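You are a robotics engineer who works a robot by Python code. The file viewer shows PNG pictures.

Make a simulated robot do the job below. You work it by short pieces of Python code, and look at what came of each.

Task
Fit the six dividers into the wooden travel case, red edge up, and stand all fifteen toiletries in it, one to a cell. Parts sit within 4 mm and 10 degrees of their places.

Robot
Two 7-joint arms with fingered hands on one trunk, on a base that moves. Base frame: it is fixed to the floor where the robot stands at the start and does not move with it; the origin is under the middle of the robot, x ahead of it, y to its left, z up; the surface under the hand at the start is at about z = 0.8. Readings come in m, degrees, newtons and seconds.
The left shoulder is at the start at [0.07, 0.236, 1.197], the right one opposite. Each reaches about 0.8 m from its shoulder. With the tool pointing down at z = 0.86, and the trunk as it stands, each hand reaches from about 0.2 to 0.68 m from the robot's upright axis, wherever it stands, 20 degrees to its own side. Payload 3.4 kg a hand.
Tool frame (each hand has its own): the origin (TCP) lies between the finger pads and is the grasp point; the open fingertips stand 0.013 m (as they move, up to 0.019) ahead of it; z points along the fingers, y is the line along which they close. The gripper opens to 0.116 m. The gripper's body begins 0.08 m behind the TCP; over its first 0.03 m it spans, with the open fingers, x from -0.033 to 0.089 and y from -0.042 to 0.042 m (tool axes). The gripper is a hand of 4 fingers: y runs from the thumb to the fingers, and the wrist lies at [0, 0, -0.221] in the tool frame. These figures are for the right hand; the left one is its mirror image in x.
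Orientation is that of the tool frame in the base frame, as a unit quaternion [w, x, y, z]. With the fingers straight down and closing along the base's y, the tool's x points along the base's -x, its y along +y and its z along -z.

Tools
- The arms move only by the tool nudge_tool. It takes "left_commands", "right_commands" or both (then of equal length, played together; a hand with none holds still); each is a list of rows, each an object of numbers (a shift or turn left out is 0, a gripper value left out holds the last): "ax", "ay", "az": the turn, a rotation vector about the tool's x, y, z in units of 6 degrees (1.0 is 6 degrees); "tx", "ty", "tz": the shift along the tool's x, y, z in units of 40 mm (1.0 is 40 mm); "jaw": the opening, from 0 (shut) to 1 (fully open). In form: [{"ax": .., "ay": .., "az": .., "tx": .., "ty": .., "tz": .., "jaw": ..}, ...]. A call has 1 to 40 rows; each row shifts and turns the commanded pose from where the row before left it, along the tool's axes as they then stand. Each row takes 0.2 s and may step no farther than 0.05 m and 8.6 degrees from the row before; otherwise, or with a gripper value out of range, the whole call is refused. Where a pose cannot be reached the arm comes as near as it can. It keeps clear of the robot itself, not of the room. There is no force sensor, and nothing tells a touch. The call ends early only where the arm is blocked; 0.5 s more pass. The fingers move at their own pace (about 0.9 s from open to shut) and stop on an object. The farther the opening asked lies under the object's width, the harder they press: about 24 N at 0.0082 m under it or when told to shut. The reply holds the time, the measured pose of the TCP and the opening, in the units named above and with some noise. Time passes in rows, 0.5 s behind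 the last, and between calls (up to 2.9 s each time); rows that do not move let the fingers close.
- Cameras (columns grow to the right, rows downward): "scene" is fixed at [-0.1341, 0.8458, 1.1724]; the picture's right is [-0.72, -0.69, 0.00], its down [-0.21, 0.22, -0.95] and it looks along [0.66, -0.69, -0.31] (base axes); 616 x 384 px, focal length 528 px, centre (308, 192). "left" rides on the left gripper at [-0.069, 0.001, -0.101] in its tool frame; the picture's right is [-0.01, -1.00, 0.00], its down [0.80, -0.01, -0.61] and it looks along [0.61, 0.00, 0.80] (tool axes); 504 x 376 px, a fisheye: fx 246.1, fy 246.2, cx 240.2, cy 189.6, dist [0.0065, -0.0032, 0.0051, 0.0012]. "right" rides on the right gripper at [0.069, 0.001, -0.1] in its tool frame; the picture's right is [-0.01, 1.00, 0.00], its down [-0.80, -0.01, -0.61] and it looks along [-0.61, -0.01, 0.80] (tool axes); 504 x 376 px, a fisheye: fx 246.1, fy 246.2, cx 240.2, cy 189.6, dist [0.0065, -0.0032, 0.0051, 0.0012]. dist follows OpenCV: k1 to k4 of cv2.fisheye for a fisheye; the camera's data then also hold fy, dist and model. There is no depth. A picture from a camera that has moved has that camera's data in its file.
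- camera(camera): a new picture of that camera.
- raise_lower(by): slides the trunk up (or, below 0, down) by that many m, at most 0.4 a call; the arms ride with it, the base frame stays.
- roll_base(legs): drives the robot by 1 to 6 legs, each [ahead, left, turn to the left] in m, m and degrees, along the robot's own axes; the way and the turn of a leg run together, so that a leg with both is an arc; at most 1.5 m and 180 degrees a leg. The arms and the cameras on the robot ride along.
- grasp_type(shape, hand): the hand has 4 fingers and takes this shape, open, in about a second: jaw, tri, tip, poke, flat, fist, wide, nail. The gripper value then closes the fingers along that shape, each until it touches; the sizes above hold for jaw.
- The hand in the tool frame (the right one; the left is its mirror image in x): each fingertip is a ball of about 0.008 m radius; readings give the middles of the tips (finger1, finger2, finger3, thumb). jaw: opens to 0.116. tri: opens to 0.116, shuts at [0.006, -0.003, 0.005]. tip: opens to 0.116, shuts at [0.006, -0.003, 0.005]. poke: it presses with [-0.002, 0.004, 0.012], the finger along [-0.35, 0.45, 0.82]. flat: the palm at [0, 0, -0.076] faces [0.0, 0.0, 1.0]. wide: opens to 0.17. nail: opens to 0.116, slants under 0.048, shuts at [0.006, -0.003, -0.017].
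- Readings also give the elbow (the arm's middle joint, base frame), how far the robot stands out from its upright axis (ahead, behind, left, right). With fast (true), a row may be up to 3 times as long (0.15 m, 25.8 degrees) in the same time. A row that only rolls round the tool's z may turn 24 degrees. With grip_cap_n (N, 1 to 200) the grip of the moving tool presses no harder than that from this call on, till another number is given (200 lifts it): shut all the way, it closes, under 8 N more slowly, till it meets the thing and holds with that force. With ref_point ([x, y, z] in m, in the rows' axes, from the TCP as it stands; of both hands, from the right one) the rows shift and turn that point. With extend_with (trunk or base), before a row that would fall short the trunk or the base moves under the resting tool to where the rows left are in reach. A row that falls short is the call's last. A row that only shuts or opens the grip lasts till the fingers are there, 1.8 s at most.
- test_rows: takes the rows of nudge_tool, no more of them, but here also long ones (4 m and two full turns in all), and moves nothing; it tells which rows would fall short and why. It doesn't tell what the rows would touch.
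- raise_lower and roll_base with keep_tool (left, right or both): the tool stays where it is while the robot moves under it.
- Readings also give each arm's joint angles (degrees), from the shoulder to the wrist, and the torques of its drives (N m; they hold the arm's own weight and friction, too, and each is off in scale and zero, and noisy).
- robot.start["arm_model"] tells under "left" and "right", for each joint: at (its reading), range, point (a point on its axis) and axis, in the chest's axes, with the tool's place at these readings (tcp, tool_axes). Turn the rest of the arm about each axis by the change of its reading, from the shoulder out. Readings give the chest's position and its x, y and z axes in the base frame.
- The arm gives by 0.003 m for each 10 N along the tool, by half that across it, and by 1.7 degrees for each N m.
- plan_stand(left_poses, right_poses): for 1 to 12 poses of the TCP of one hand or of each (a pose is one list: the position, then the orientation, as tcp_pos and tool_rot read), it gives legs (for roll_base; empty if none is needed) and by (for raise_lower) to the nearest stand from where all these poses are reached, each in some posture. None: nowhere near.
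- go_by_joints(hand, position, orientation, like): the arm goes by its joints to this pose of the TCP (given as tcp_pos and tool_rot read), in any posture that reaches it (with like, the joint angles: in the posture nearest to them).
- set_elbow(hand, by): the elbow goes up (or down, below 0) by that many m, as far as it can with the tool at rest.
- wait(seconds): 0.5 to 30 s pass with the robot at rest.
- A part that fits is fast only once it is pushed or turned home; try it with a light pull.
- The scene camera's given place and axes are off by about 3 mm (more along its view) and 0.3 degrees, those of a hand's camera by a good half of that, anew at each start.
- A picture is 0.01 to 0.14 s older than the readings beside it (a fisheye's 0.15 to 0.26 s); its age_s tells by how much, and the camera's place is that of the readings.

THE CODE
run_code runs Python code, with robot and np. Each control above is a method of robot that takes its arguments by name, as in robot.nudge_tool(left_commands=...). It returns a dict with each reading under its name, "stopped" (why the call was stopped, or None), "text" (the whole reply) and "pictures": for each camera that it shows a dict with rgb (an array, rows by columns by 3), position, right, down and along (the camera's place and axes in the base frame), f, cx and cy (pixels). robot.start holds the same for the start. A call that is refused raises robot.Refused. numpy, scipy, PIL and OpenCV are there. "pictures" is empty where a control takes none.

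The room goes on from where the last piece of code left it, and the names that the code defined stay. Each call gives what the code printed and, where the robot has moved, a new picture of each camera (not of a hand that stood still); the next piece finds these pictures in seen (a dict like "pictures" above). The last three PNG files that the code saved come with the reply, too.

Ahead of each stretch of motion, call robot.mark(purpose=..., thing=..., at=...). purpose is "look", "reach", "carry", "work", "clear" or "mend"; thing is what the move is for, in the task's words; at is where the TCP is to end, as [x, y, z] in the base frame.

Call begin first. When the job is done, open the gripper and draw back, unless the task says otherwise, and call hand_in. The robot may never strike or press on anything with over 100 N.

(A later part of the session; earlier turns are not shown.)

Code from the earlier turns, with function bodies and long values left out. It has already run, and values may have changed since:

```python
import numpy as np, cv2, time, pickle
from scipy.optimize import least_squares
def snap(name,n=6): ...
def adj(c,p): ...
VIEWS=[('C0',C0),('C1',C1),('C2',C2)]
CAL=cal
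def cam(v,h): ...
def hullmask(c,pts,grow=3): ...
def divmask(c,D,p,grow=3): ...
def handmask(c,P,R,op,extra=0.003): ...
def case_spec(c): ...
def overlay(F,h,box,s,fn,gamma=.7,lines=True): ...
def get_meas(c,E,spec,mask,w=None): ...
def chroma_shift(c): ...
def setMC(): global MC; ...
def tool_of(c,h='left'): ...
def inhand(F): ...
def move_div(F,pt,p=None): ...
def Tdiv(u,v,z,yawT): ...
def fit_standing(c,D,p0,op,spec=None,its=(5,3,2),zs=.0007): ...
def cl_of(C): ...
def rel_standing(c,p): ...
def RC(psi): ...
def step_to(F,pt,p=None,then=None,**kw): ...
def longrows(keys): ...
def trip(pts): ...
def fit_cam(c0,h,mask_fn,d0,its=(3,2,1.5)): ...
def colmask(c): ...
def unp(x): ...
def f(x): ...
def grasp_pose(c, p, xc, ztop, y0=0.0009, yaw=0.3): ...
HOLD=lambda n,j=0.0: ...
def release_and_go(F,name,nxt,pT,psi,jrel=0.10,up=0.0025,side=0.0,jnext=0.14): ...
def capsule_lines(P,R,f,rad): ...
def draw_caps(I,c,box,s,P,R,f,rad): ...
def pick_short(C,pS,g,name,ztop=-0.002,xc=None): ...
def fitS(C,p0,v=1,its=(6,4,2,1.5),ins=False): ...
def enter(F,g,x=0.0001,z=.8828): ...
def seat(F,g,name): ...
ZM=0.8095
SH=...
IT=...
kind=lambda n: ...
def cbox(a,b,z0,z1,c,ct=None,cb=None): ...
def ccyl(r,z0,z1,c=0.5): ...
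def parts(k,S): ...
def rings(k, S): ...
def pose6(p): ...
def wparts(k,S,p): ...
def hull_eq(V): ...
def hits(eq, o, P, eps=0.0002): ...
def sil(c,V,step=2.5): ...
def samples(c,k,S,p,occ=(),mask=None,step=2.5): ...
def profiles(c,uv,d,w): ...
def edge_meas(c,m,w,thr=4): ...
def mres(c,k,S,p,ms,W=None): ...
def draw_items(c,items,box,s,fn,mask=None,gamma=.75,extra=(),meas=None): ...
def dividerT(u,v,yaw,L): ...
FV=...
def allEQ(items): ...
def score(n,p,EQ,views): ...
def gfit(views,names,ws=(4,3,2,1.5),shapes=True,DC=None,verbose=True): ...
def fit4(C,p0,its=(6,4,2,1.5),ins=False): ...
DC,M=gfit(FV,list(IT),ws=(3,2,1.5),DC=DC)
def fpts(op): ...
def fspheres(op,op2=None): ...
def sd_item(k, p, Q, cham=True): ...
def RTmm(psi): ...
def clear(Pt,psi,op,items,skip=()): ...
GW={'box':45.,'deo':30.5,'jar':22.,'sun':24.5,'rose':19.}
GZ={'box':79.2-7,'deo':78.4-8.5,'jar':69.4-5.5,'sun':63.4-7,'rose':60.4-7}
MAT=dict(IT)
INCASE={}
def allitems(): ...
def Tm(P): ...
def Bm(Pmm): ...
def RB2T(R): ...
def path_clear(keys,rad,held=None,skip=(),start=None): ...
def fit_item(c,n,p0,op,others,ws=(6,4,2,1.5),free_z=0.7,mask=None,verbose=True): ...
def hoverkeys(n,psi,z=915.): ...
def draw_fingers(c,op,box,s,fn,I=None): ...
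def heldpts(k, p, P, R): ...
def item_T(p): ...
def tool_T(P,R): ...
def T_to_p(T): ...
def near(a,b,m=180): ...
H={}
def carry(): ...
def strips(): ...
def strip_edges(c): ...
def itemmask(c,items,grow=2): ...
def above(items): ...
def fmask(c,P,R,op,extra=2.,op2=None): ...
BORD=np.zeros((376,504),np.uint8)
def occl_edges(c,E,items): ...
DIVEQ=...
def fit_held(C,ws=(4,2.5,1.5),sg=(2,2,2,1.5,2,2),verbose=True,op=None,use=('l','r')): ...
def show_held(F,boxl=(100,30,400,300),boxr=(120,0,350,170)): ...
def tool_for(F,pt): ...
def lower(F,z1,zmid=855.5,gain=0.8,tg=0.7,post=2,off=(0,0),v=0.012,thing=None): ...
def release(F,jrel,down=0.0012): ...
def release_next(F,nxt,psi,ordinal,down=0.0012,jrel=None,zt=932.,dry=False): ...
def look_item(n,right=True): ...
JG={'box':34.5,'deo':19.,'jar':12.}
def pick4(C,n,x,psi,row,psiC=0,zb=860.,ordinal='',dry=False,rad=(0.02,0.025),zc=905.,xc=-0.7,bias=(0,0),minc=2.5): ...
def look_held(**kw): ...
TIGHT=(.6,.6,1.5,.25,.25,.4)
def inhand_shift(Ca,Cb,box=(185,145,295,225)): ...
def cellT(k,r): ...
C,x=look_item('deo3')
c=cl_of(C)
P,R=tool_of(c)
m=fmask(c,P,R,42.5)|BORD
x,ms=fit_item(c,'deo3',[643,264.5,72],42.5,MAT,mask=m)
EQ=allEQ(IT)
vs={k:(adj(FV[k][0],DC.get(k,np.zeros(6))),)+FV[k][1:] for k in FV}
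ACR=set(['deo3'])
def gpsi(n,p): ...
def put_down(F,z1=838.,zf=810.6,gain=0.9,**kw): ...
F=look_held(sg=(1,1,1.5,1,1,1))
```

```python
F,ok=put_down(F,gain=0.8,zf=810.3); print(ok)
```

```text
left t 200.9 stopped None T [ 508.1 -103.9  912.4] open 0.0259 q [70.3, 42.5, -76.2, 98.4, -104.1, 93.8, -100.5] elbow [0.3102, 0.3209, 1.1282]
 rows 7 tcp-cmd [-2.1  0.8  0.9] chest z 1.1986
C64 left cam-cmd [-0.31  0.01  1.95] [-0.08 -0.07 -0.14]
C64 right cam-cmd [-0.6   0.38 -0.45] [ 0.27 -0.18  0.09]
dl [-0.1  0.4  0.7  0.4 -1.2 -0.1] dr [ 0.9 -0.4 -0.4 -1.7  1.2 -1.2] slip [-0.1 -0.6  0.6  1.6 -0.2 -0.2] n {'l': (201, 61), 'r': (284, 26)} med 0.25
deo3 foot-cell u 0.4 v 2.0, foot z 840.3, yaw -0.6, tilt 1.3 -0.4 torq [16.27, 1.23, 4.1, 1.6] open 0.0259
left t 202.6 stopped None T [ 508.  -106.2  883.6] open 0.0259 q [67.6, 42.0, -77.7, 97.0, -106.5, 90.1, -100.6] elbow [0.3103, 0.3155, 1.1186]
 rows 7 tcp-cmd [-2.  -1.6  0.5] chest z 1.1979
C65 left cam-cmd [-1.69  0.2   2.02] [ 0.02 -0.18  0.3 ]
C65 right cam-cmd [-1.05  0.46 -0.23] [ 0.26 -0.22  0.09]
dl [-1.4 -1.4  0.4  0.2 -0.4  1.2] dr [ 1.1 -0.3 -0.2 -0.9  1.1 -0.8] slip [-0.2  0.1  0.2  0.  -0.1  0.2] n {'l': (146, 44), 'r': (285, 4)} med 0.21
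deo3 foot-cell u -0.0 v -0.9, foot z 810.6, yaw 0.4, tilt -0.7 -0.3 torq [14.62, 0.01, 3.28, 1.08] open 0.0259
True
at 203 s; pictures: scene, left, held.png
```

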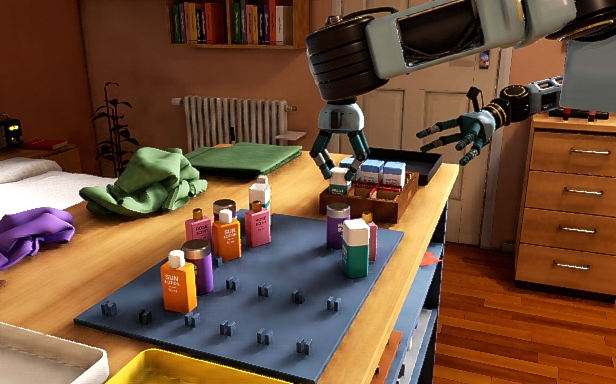

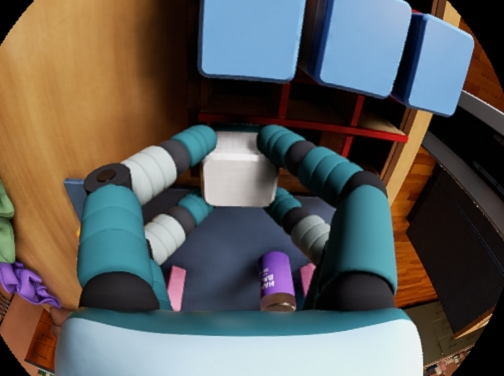

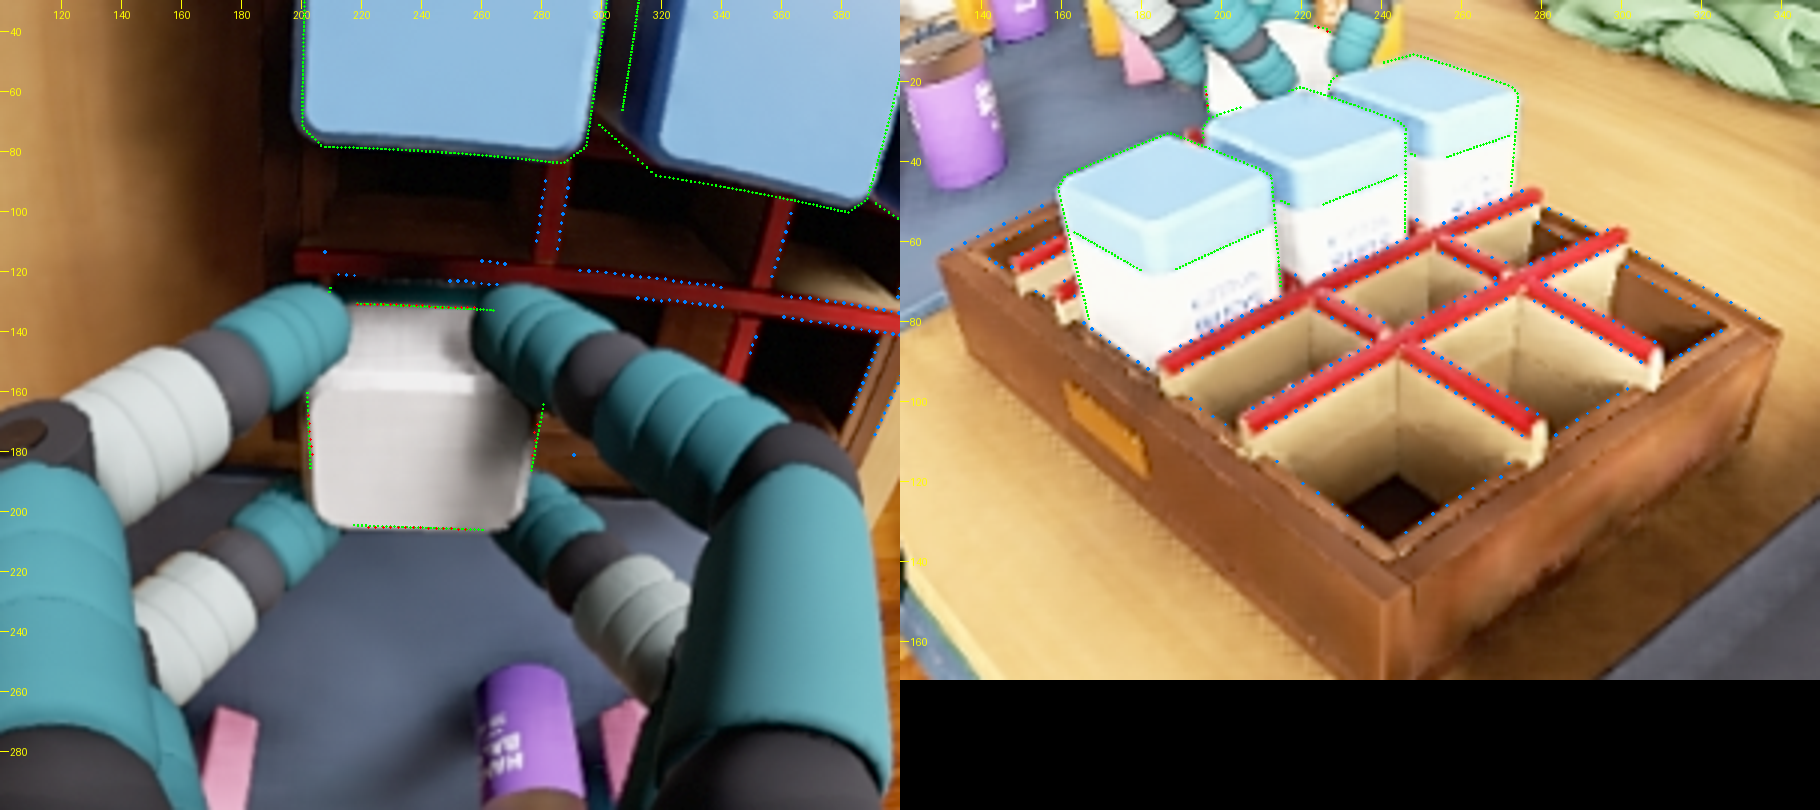

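```python
r=release_next(F,'deo2',-78,'second',down=-0.0005,jrel=42.5/116)
C,x=look_item('deo2')
```

```text
path (np.float64(19.0), 'deo2', array([610.,  43., 915.])) (np.float64(3.5), 'deo3', array([ 510., -105.,  884.]))
left t 203.9 stopped None T [ 507.7 -104.   883.4] open 0.0428 q [67.5, 42.2, -77.7, 97.2, -106.5, 90.1, -100.5] elbow [0.3065, 0.3158, 1.1211]
 rows 2 tcp-cmd [-2.1  1.3 -1. ] chest z 1.1973
left t 206.9 stopped None T [607.4  43.9 913.5] open 0.0431 q [69.0, 58.3, -72.1, 85.7, -100.9, 89.3, -120.0] elbow [0.261, 0.3712, 1.1444]
 rows 12 tcp-cmd [-2.4  1.2 -1.5] chest z 1.1985
C66 left cam-cmd [-1.8  0.8 -2. ] [0.38 0.2  0.2 ]
C66 right cam-cmd [-0.4   0.88 -0.39] [ 0.24 -0.17  0.09]
deo2 fit [610.4  42.2 104.1  -1.1] was [609.8  42.7 102.2] n 106 med 0.92
at 207 s; pictures: scene, left, item.png
```

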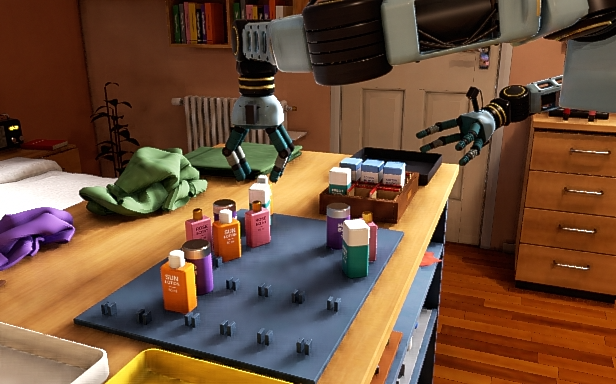

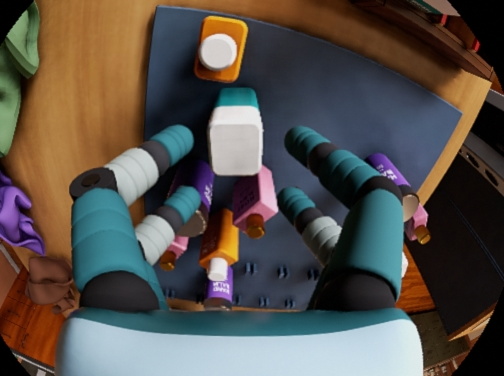

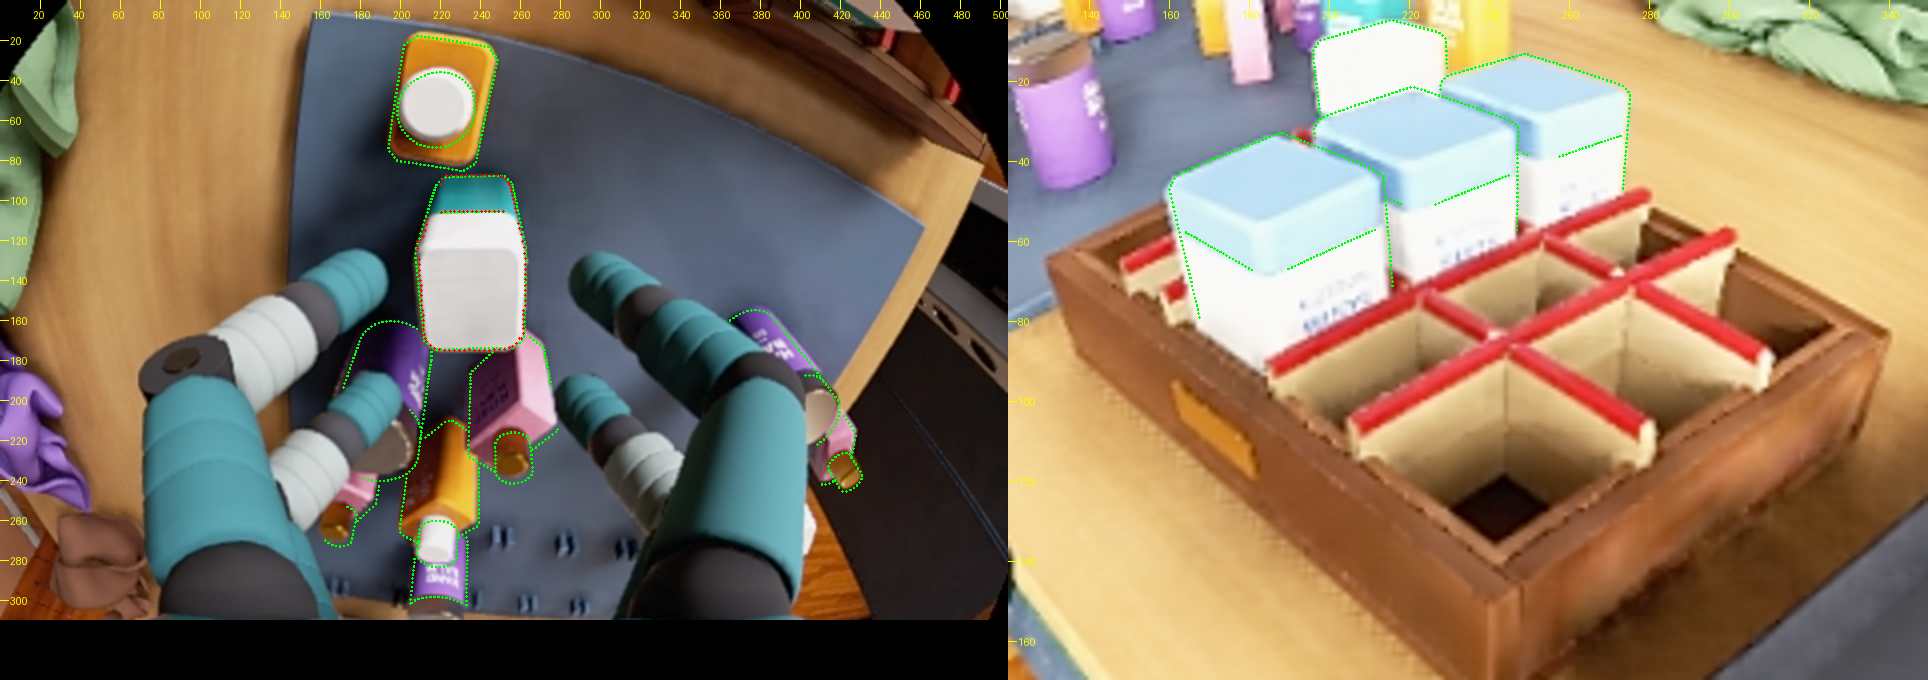

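```python
c=cl_of(C); P,R=tool_of(c); m=fmask(c,P,R,42.5)|BORD
def fit_shape(obs,k,keys,ws=(2.5,1.5,1.2)):
    X=[np.r_[o[2][:3],0.] for o in obs]; S=dict(SH[k])
    for w in ws:
        MS=[[q for q in (edge_meas(c,q,w) for q in samples(c,k,S,x,occ,m,step=2)) if len(q['t'])] for (c,m,_,occ),x in zip(obs,X)]
        def f(z):
            S2={**S,**dict(zip(keys,z[4*len(obs):]))}
            return np.concatenate([mres(o[0],k,S2,z[4*i:4*i+4],ms)/.6 for i,(o,ms) in enumerate(zip(obs,MS))]+[z[3:4*len(obs):4]/.25,(z[4*len(obs):]-[SH[k][q] for q in keys])/.6])
        s_=least_squares(f,np.r_[np.concatenate(X),[S[q] for q in keys]],loss='soft_l1'); X=list(s_.x[:4*len(obs)].reshape(-1,4)); S.update(zip(keys,s_.x[4*len(obs):]))
    print({a:round(float(b),1) for a,b in S.items()},np.round(X,1),np.median(np.abs(s_.fun)).round(2)); return S,X,MS
S,X,MS=fit_shape([(c,m,x,[]),(FV['C61'][0],FV['C61'][1],IT['deo3'],[])],'deo',['a','b','c','hb','H'])
draw_items(c,{'deo2':X[0]},(180,70,300,190),7,'a.png',meas=MS[0])
```

```text
{'a': 36.5, 'b': 29.8, 'H': 81.9, 'hb': 51.8, 'c': 4.1} [[610.5  41.  103.3  -0.4]
 [645.6 264.4  66.6   2.4]] 0.31
at 207 s; pictures: a.png
```

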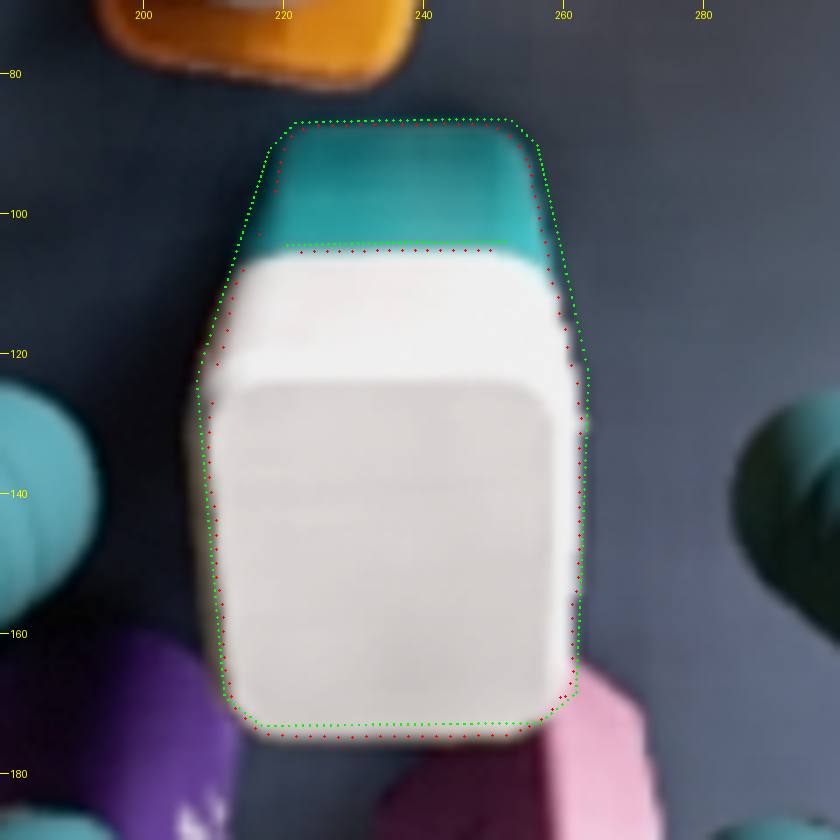

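```python
SH['deo'].update(a=36.9,b=30.8,c=3.7,H=79.2,hb=51.2)
x,ms=fit_item(c,'deo2',[610.5,41.7,103.5],42.5,MAT,mask=m,ws=(2,1.5)); x[0]+=0.2
JG['deo']=19.5; GZ['deo']=67.5
r=pick4(C,'deo2',x,-77,0,psiC=0,ordinal='second',xc=-0.5,bias=(-1.5,0))
F=look_held()
```

```text
deo2 fit [610.5  41.6 103.6  -0.1] was [610.5  41.7 103.5] n 109 med 0.69
descent (np.float64(14.1), 'sun1', array([610.,  42., 882.])) own (np.float64(5.5), 'deo2', array([610.,  42., 882.])) carry (np.float64(9.2), 'deo3', array([ 463., -106.,  932.]))
left t 209.5 stopped None T [609.8  42.  881.2] open 0.0252 q [65.9, 57.2, -73.0, 83.4, -102.1, 84.7, -119.7] elbow [0.2604, 0.3678, 1.1356]
 rows 7 tcp-cmd [-0.2  0.  -0.7] chest z 1.1985
opening 25.2 [[-0.0188, 0.0174, 0.0041], [0.0192, 0.0205, 0.0042], [0.0184, -0.0206, 0.0043], [-0.0189, -0.0171, 0.0024]]
left t 214.5 stopped None T [ 463.8 -104.9  934.1] open 0.025 q [69.2, 45.9, -73.5, 110.9, -102.9, 95.9, -5.2] elbow [0.3021, 0.3326, 1.1304]
 rows 20 tcp-cmd [0.8 1.2 1.6] chest z 1.197
C67 left cam-cmd [0.35 0.55 1.06] [-0.26  0.2  -0.13]
C67 right cam-cmd [-0.57  0.47 -0.45] [ 0.27 -0.19  0.09]
dl [-0.9 -0.5  2.6  1.6  9.8  0.6] dr [ 0.4 -0.3  0.5  0.6  2.8  1.4] slip [-0.3  0.6  3.  -1.   1.2 -0.2] n {'l': (363, 71), 'r': (287, 28)} med 0.3
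deo2 foot-cell u -0.2 v -0.0, foot z 861.5, yaw 0.0, tilt 0.3 -1.0 torq [16.23, -0.03, 4.0, 1.66] open 0.025
at 215 s; pictures: scene, left, held.png
```

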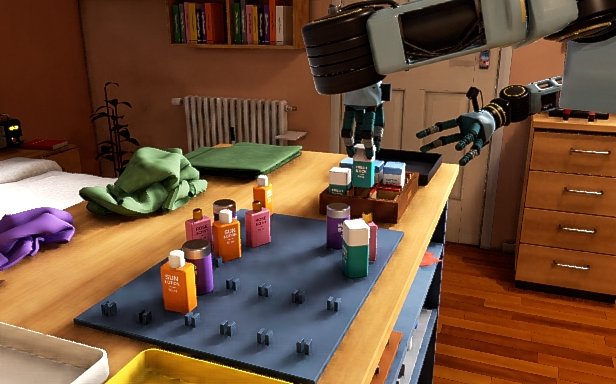

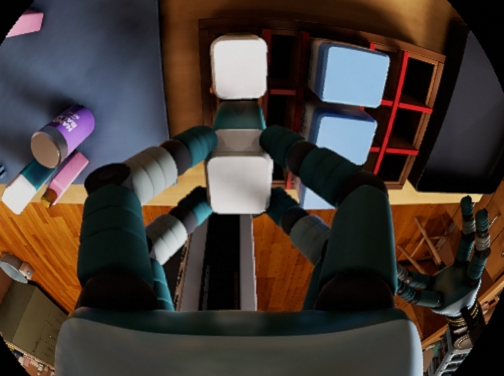

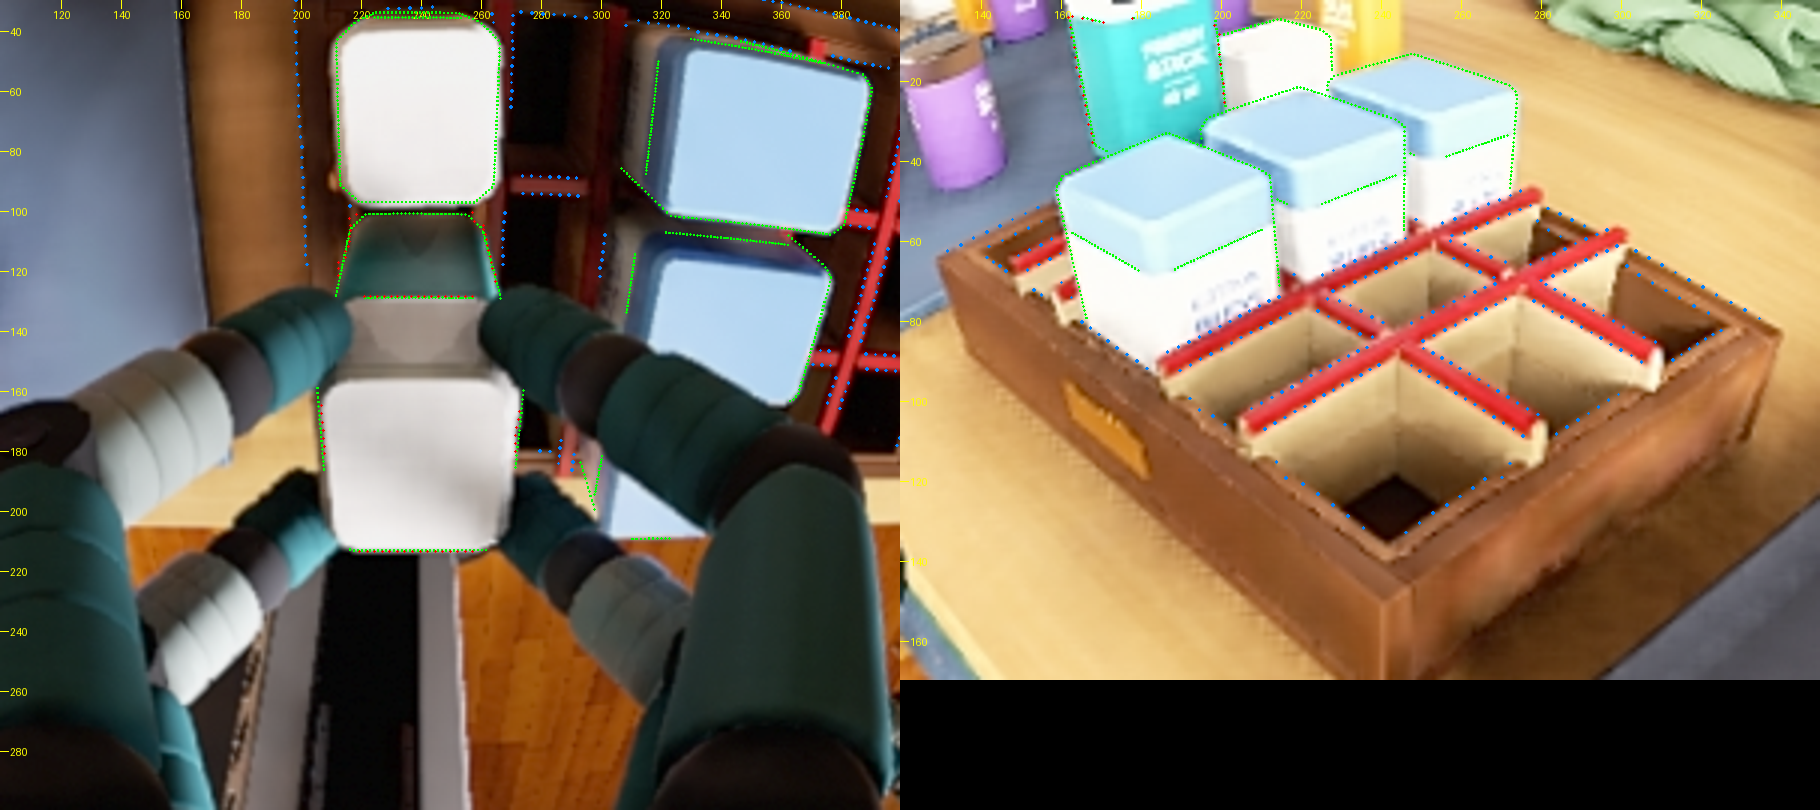

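```python
SH['deo'].update(a=37.2,b=31.4,c=3.5,H=78.8,hb=51.0)
C=VIEWS[-1][1]; F=fit_held(C); show_held(F)
def scene_cam():
    s_=snap('scene',8); return adj(adj(s_,CAL['s']),DC['S1'])
cs=scene_cam()
E=strip_edges(cs)
I=draw_items(cs,{**INCASE,H['n']:F['p']},(310,130,430,230),9,'s.png',extra=DIVEQ)
```

```text
dl [-0.7 -0.6  2.4  0.8  8.7  0.3] dr [ 0.5 -0.2  0.2  0.2  2.7  0.9] slip [-0.2  0.   3.  -0.4  0.8  0.3] n {'l': (362, 85), 'r': (284, 25)} med 0.26
deo2 foot-cell u -0.5 v -0.2, foot z 861.7, yaw 0.4, tilt -0.2 -0.7 torq [16.23, -0.03, 4.0, 1.66] open 0.025
at 215 s; pictures: held.png, s.png
```

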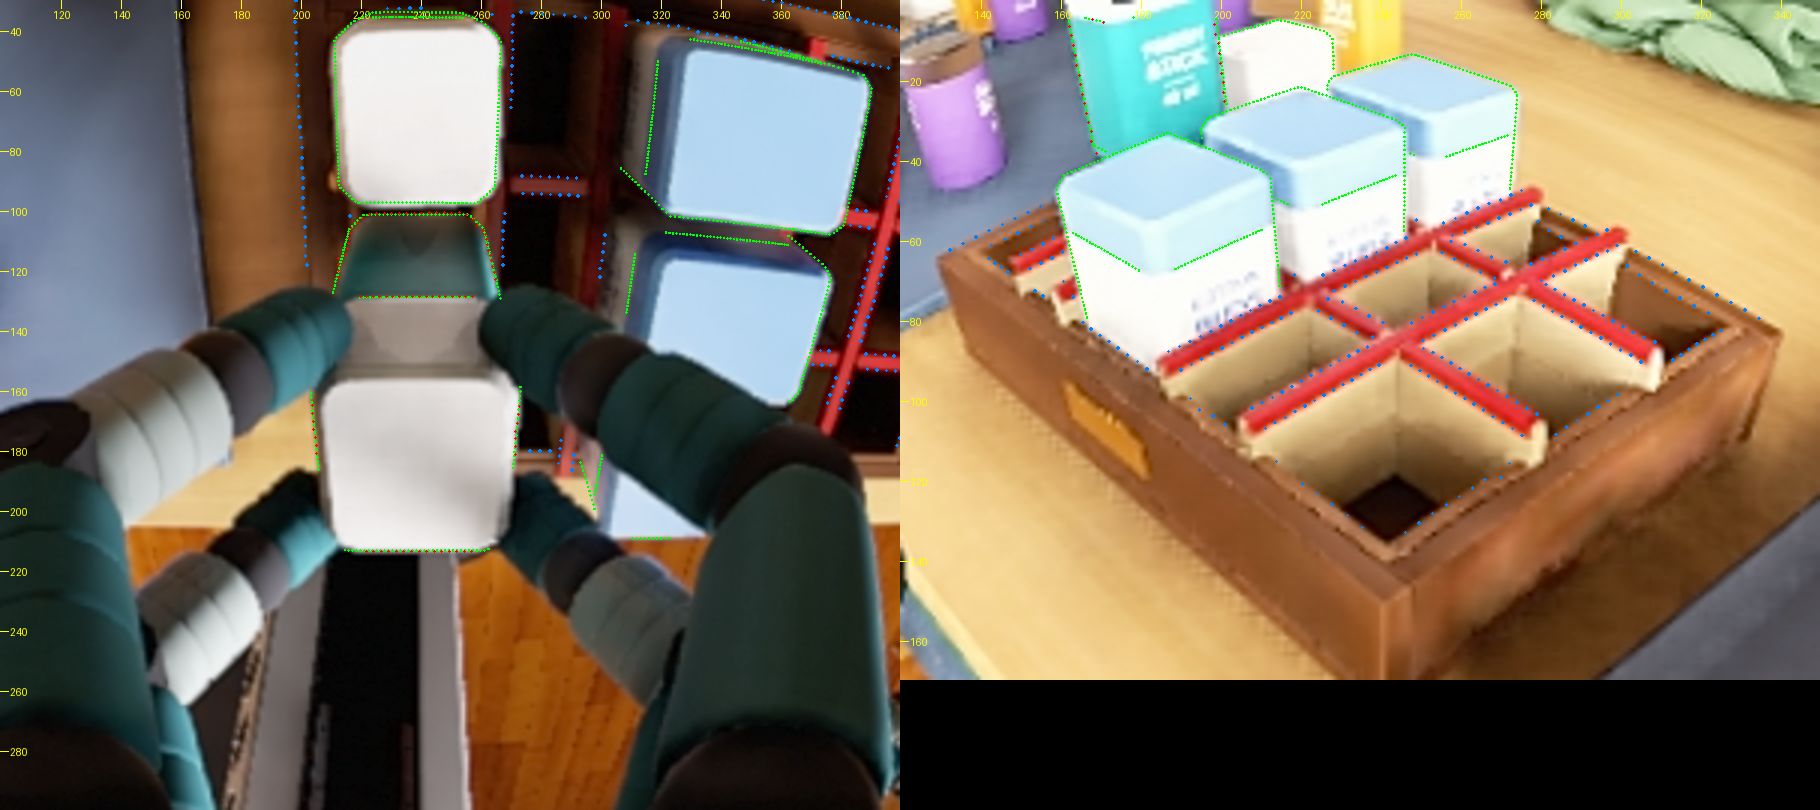

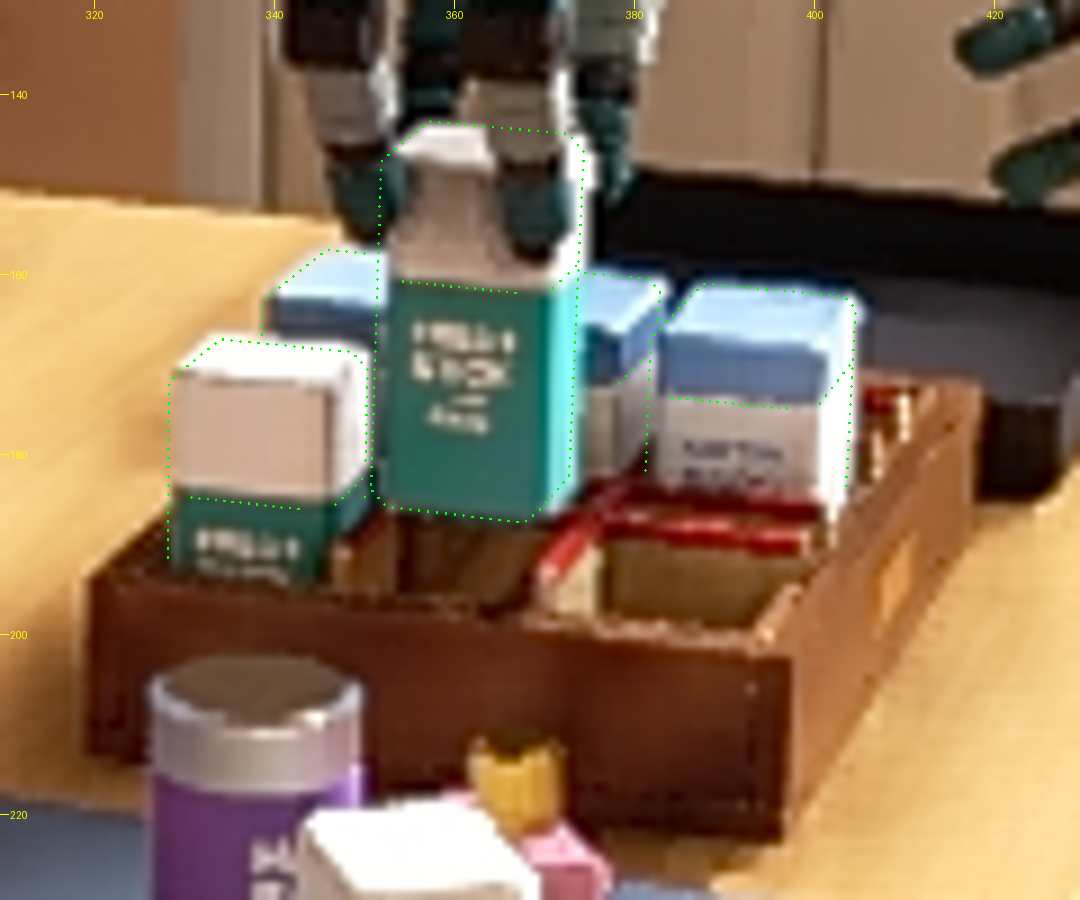

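```python
F,ok=put_down(F,gain=0.8,zf=810.5,off=(0.5,0)); print(ok)
```

```text
left t 216.6 stopped None T [ 465.9 -107.4  909.5] open 0.0244 q [67.1, 45.2, -75.1, 109.0, -105.2, 93.2, -6.7] elbow [0.3026, 0.3296, 1.1211]
 rows 7 tcp-cmd [ 2.  -1.6  2. ] chest z 1.197
C68 left cam-cmd [ 1.62 -1.51  3.2 ] [ 0.26 -0.02 -0.47]
C68 right cam-cmd [-0.57  0.47 -0.45] [ 0.27 -0.18  0.09]
dl [-1.  -1.7  3.4  2.   9.2  1. ] dr [ 0.4 -0.2  0.2  0.3  2.7  1.2] slip [ 0.   0.  -0.1 -1.1 -0.1 -0.4] n {'l': (350, 56), 'r': (286, 26)} med 0.24
deo2 foot-cell u 1.4 v -0.6, foot z 837.3, yaw -0.5, tilt 0.8 -0.2 torq [15.72, 0.68, 4.15, 1.78] open 0.0244
left t 218.5 stopped None T [ 464.1 -106.   882.6] open 0.0243 q [64.5, 45.3, -76.6, 108.2, -108.0, 89.9, -6.7] elbow [0.2947, 0.3268, 1.1116]
 rows 6 tcp-cmd [-0.1  0.8  2.5] chest z 1.197
C69 left cam-cmd [1.69 0.17 3.65] [ 0.28 -0.03 -0.02]
C69 right cam-cmd [-0.48  0.44 -0.45] [ 0.27 -0.18  0.09]
dl [-0.1 -0.1  2.5 -1.   1.6 -1.4] dr [ 0.8 -0.  -0.4 -0.4  1.3 -0.6] slip [ 1.2  0.2 -1.  -0.   0.   0. ] n {'l': (348, 29), 'r': (283, 6)} med 0.16
deo2 foot-cell u -0.3 v -1.4, foot z 811.2, yaw 0.3, tilt -0.2 -0.3 torq [15.16, 0.27, 4.03, 2.09] open 0.0243
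True
at 219 s; pictures: scene, left, held.png
```

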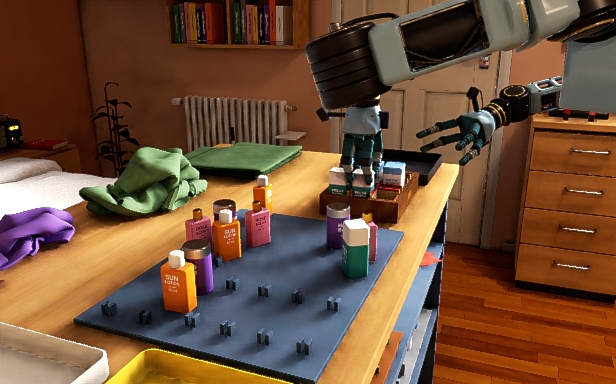

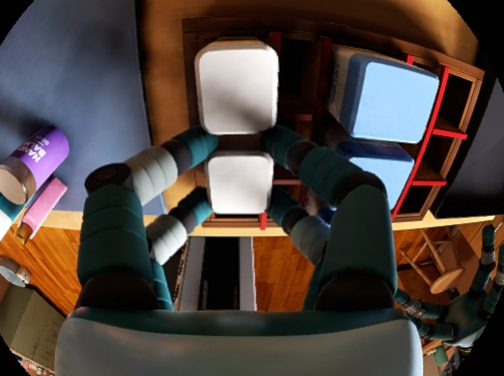

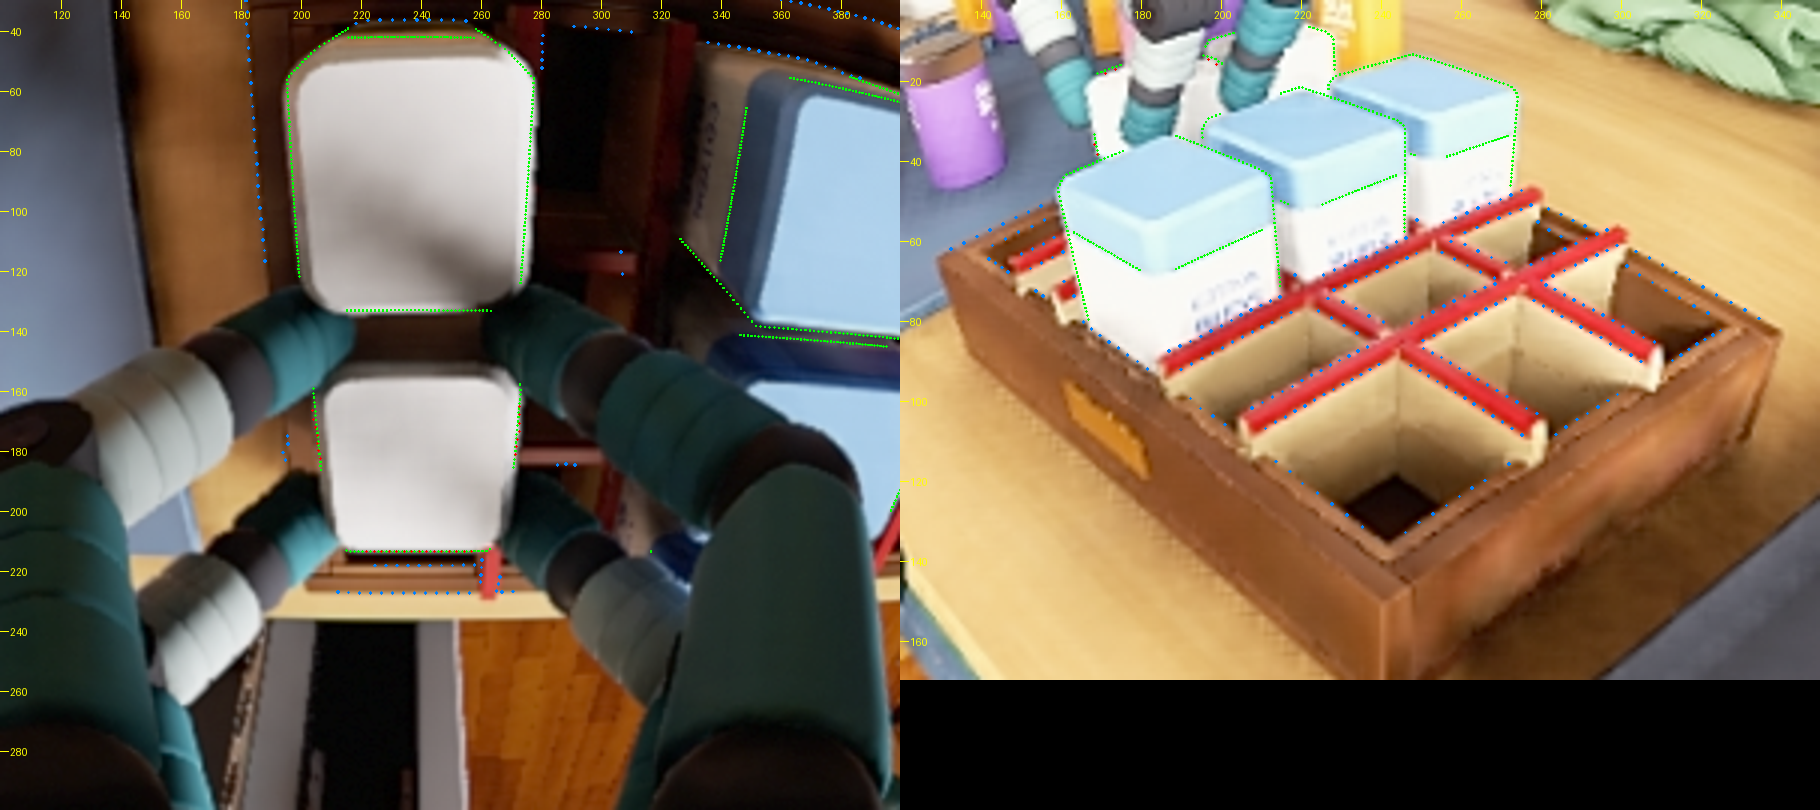

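```python
r=release_next(F,'deo1',-55.6,'third',down=0.0008,jrel=39/116)
C,x=look_item('deo1')
```

```text
path (np.float64(6.1), 'deo3', array([ 464., -107.,  890.])) (np.float64(2.6), 'deo2', array([ 464., -107.,  890.]))
left t 219.7 stopped None T [ 463.9 -105.9  882.1] open 0.0408 q [64.4, 45.4, -76.7, 108.1, -108.0, 89.9, -6.8] elbow [0.2933, 0.3266, 1.115]
 rows 2 tcp-cmd [-0.4  0.9  1.1] chest z 1.197
left t 223.5 stopped None T [398.2 156.3 918.4] open 0.0424 q [61.7, 108.8, -78.8, 139.1, -96.3, 73.2, -91.6] elbow [0.0485, 0.4227, 1.2309]
 rows 15 tcp-cmd [0.2 3.4 3.4] chest z 1.198
C70 left cam-cmd [0.41 2.63 4.6 ] [ 0.31  0.14 -0.14]
C70 right cam-cmd [-0.54  1.04 -0.28] [ 0.24 -0.18  0.09]
deo1 fit [397.6 150.7 125.7  -0.1] was [397.9 153.  124.4] n 92 med 0.54
at 224 s; pictures: scene, left, item.png
```

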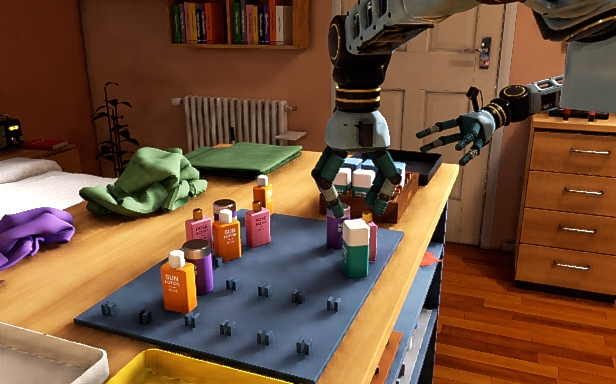

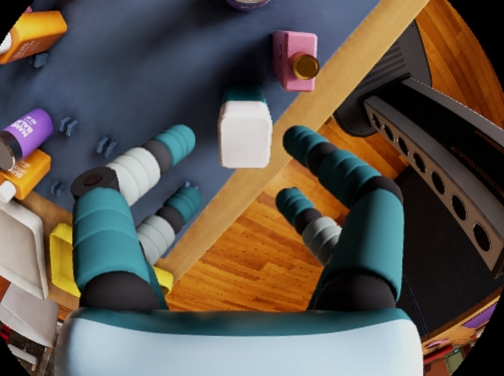

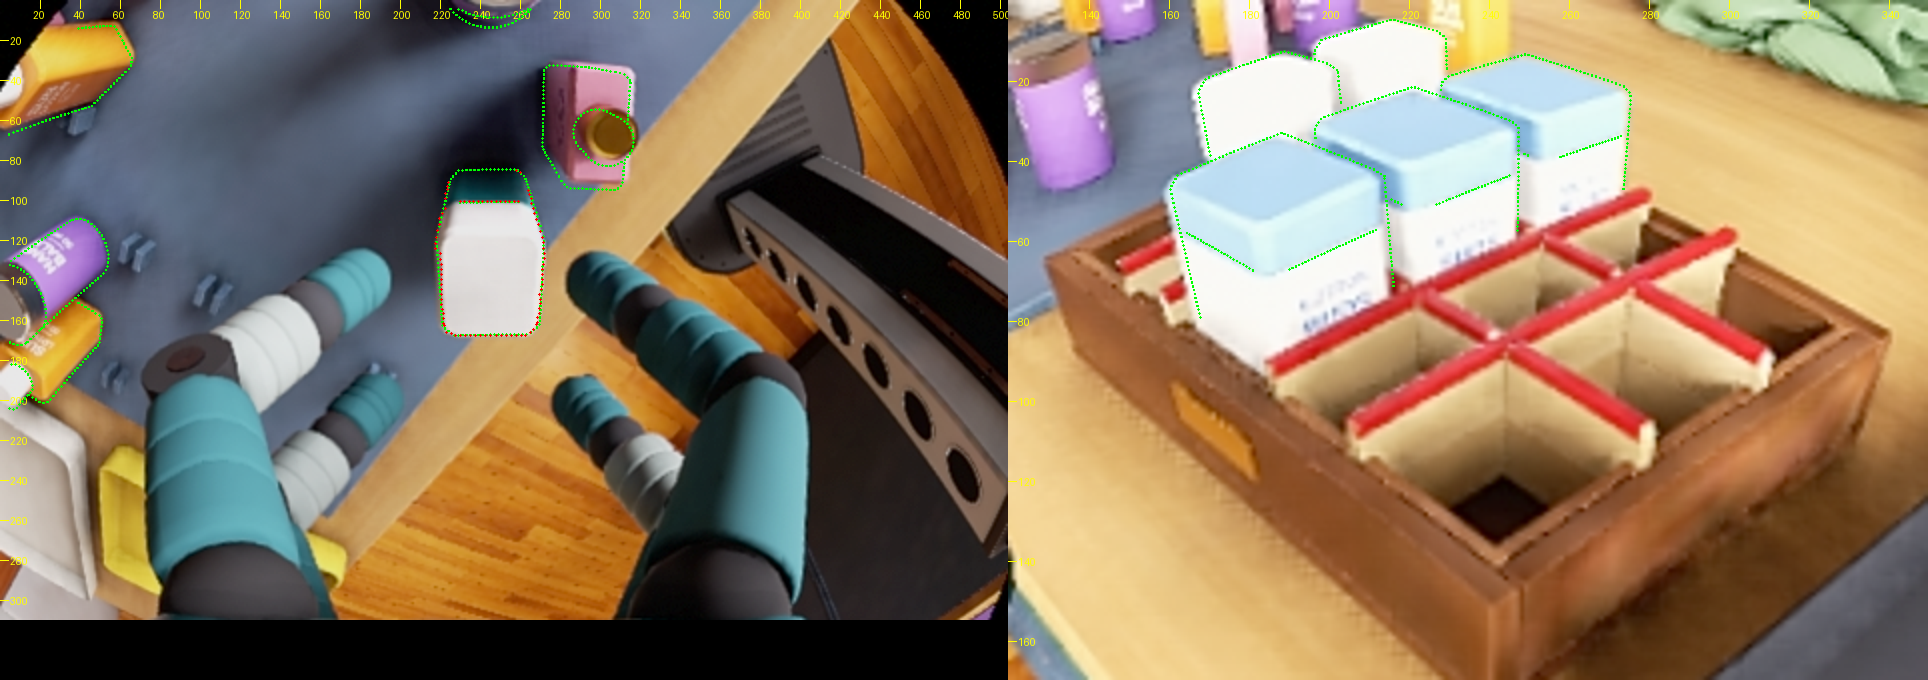

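```python
c=cl_of(C); P,R=tool_of(c); m=fmask(c,P,R,42.5)|BORD; MAT['deo1']=list(x[:3])
xr,_=fit_item(c,'rose1',MAT['rose1'],42.5,MAT,ws=(4,3,2,1.5),mask=m,free_z=.2); MAT['rose1']=list(xr[:3])
GZ['deo']=69.5
r=pick4(C,'deo1',x,-55,-1,psiC=0,ordinal='third',xc=-0.7,bias=(-1.5,0),minc=3.5)
if r: F=look_held()
```

```text
rose1 fit [397.3  93.1 126.5   0. ] was [397.1  95.5 125.7] n 101 med 0.32
descent (np.float64(5.5), 'rose1', array([397., 151., 884.])) own (np.float64(5.1), 'deo1', array([397., 151., 884.])) carry (np.float64(5.7), 'rose1', array([397., 151., 884.]))
left t 226.3 stopped None T [398.8 148.4 880.8] open 0.0242 q [57.6, 104.8, -82.8, 137.1, -102.8, 67.6, -87.1] elbow [0.0686, 0.4262, 1.2236]
 rows 7 tcp-cmd [ 2.  -2.6 -3.1] chest z 1.198
opening 24.2 [[-0.0182, 0.016, 0.0026], [0.0182, 0.0201, 0.0039], [0.019, -0.0214, 0.0044], [-0.0191, -0.016, 0.0026]]
left t 230.6 stopped None T [ 419.2 -108.2  930.4] open 0.0247 q [66.4, 45.9, -73.4, 119.5, -105.0, 97.0, 3.0] elbow [0.2943, 0.3343, 1.1208]
 rows 17 tcp-cmd [ 1.3 -1.6 -4.1] chest z 1.1996
C71 left cam-cmd [ 2.   -2.09 -2.51] [-0.08 -0.26  0.02]
C71 right cam-cmd [-0.56  0.47 -0.44] [ 0.27 -0.19  0.09]
dl [-2.  -2.1  3.8  0.9 13.   7.3] dr [ 1.4 -0.3 -0.4 -1.3 -0.4 -1. ] slip [2.2 0.9 5.5 0.2 0.9 0.6] n {'l': (372, 67), 'r': (277, 47)} med 0.3
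deo1 foot-cell u -0.0 v -4.0, foot z 858.6, yaw 0.8, tilt -1.1 -1.3 torq [13.91, 1.0, 4.02, 1.83] open 0.0247
at 231 s; pictures: scene, left, held.png
```

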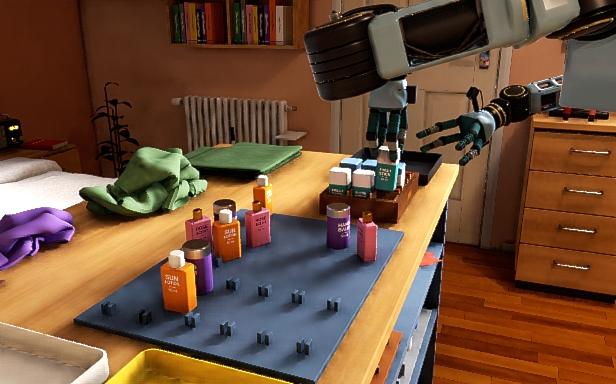

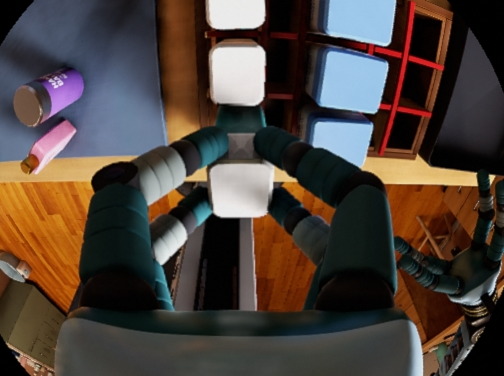

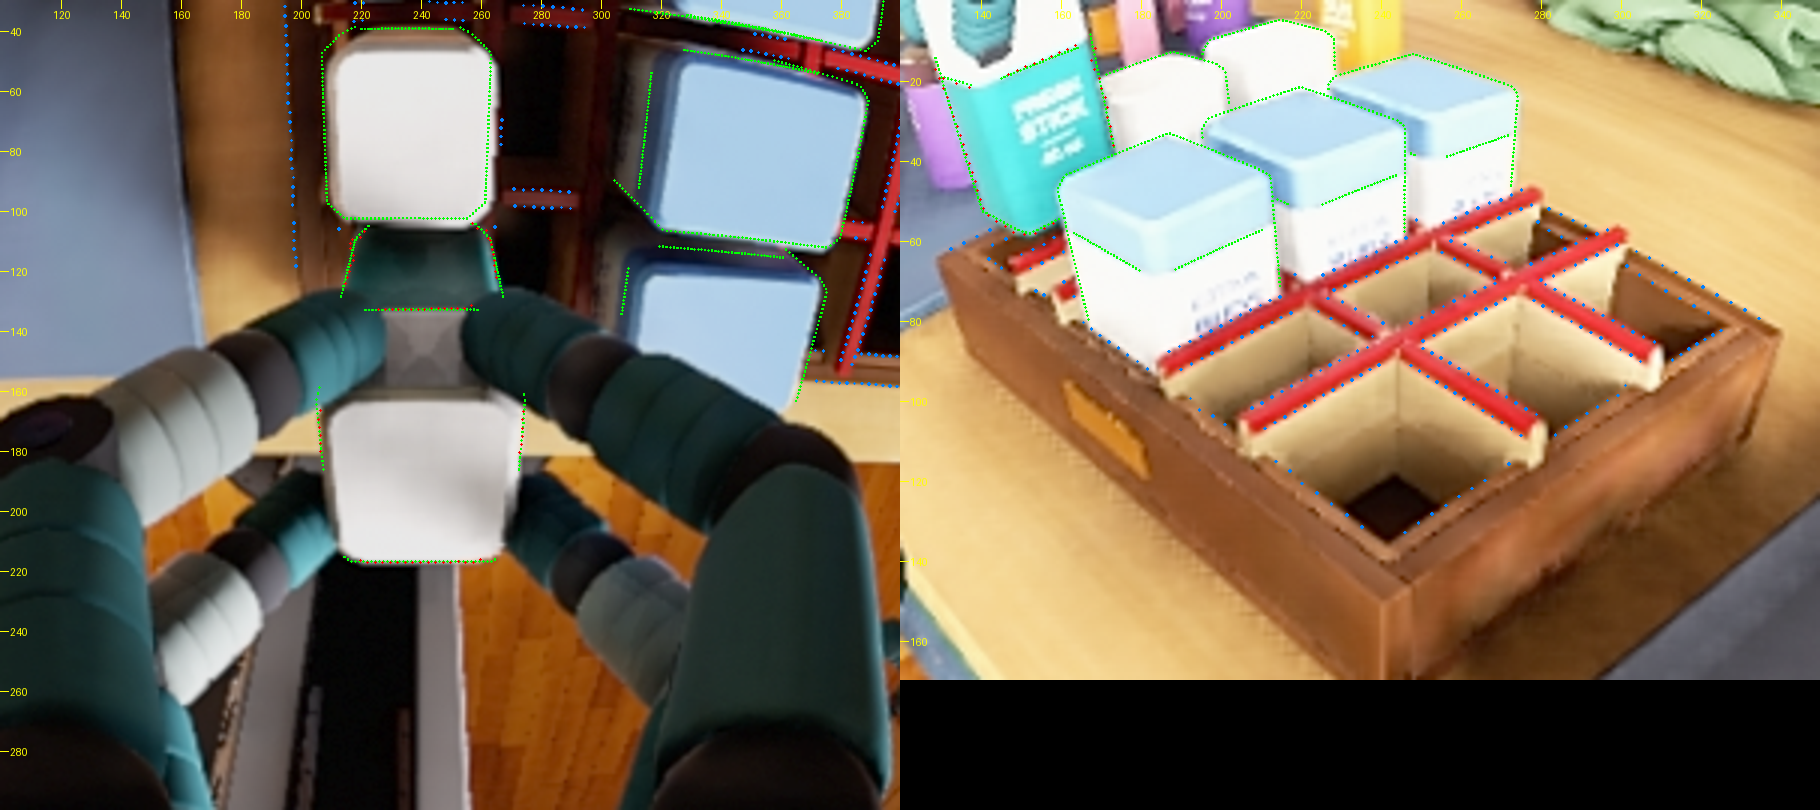

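```python
r=lower(F,857.5,zmid=857.5,gain=0.9,post=2); H['G']=F['G']
F=look_held(sg=(1,1,1.5,1,1,1))
cs=scene_cam(); I=draw_items(cs,{**INCASE,H['n']:F['p']},(310,130,430,230),9,'s.png',extra=DIVEQ)
```

```text
left t 231.4 stopped None T [ 420.8 -107.   930.6] open 0.0247 q [66.4, 45.9, -73.4, 118.4, -103.9, 97.4, 1.3] elbow [0.2943, 0.3343, 1.1208]
 rows 3 tcp-cmd [ 0.4 -1.5  4.1] chest z 1.1996
C72 left cam-cmd [-0.43 -0.53  4.19] [ 0.61  0.27 -0.33]
C72 right cam-cmd [-0.55  0.47 -0.45] [ 0.27 -0.19  0.09]
dl [-2.2 -2.3  2.7  2.4 14.7  1.5] dr [ 1.3 -0.3 -0.1 -0.7  0.1 -0.4] slip [ 0.1 -0.   0.  -0.2  0.5 -0.1] n {'l': (351, 64), 'r': (276, 49)} med 0.29
deo1 foot-cell u 0.2 v -0.3, foot z 858.1, yaw 0.1, tilt -0.2 -0.7 torq [13.88, 0.94, 3.99, 1.27] open 0.0247
at 231 s; pictures: scene, held.png, s.png
```

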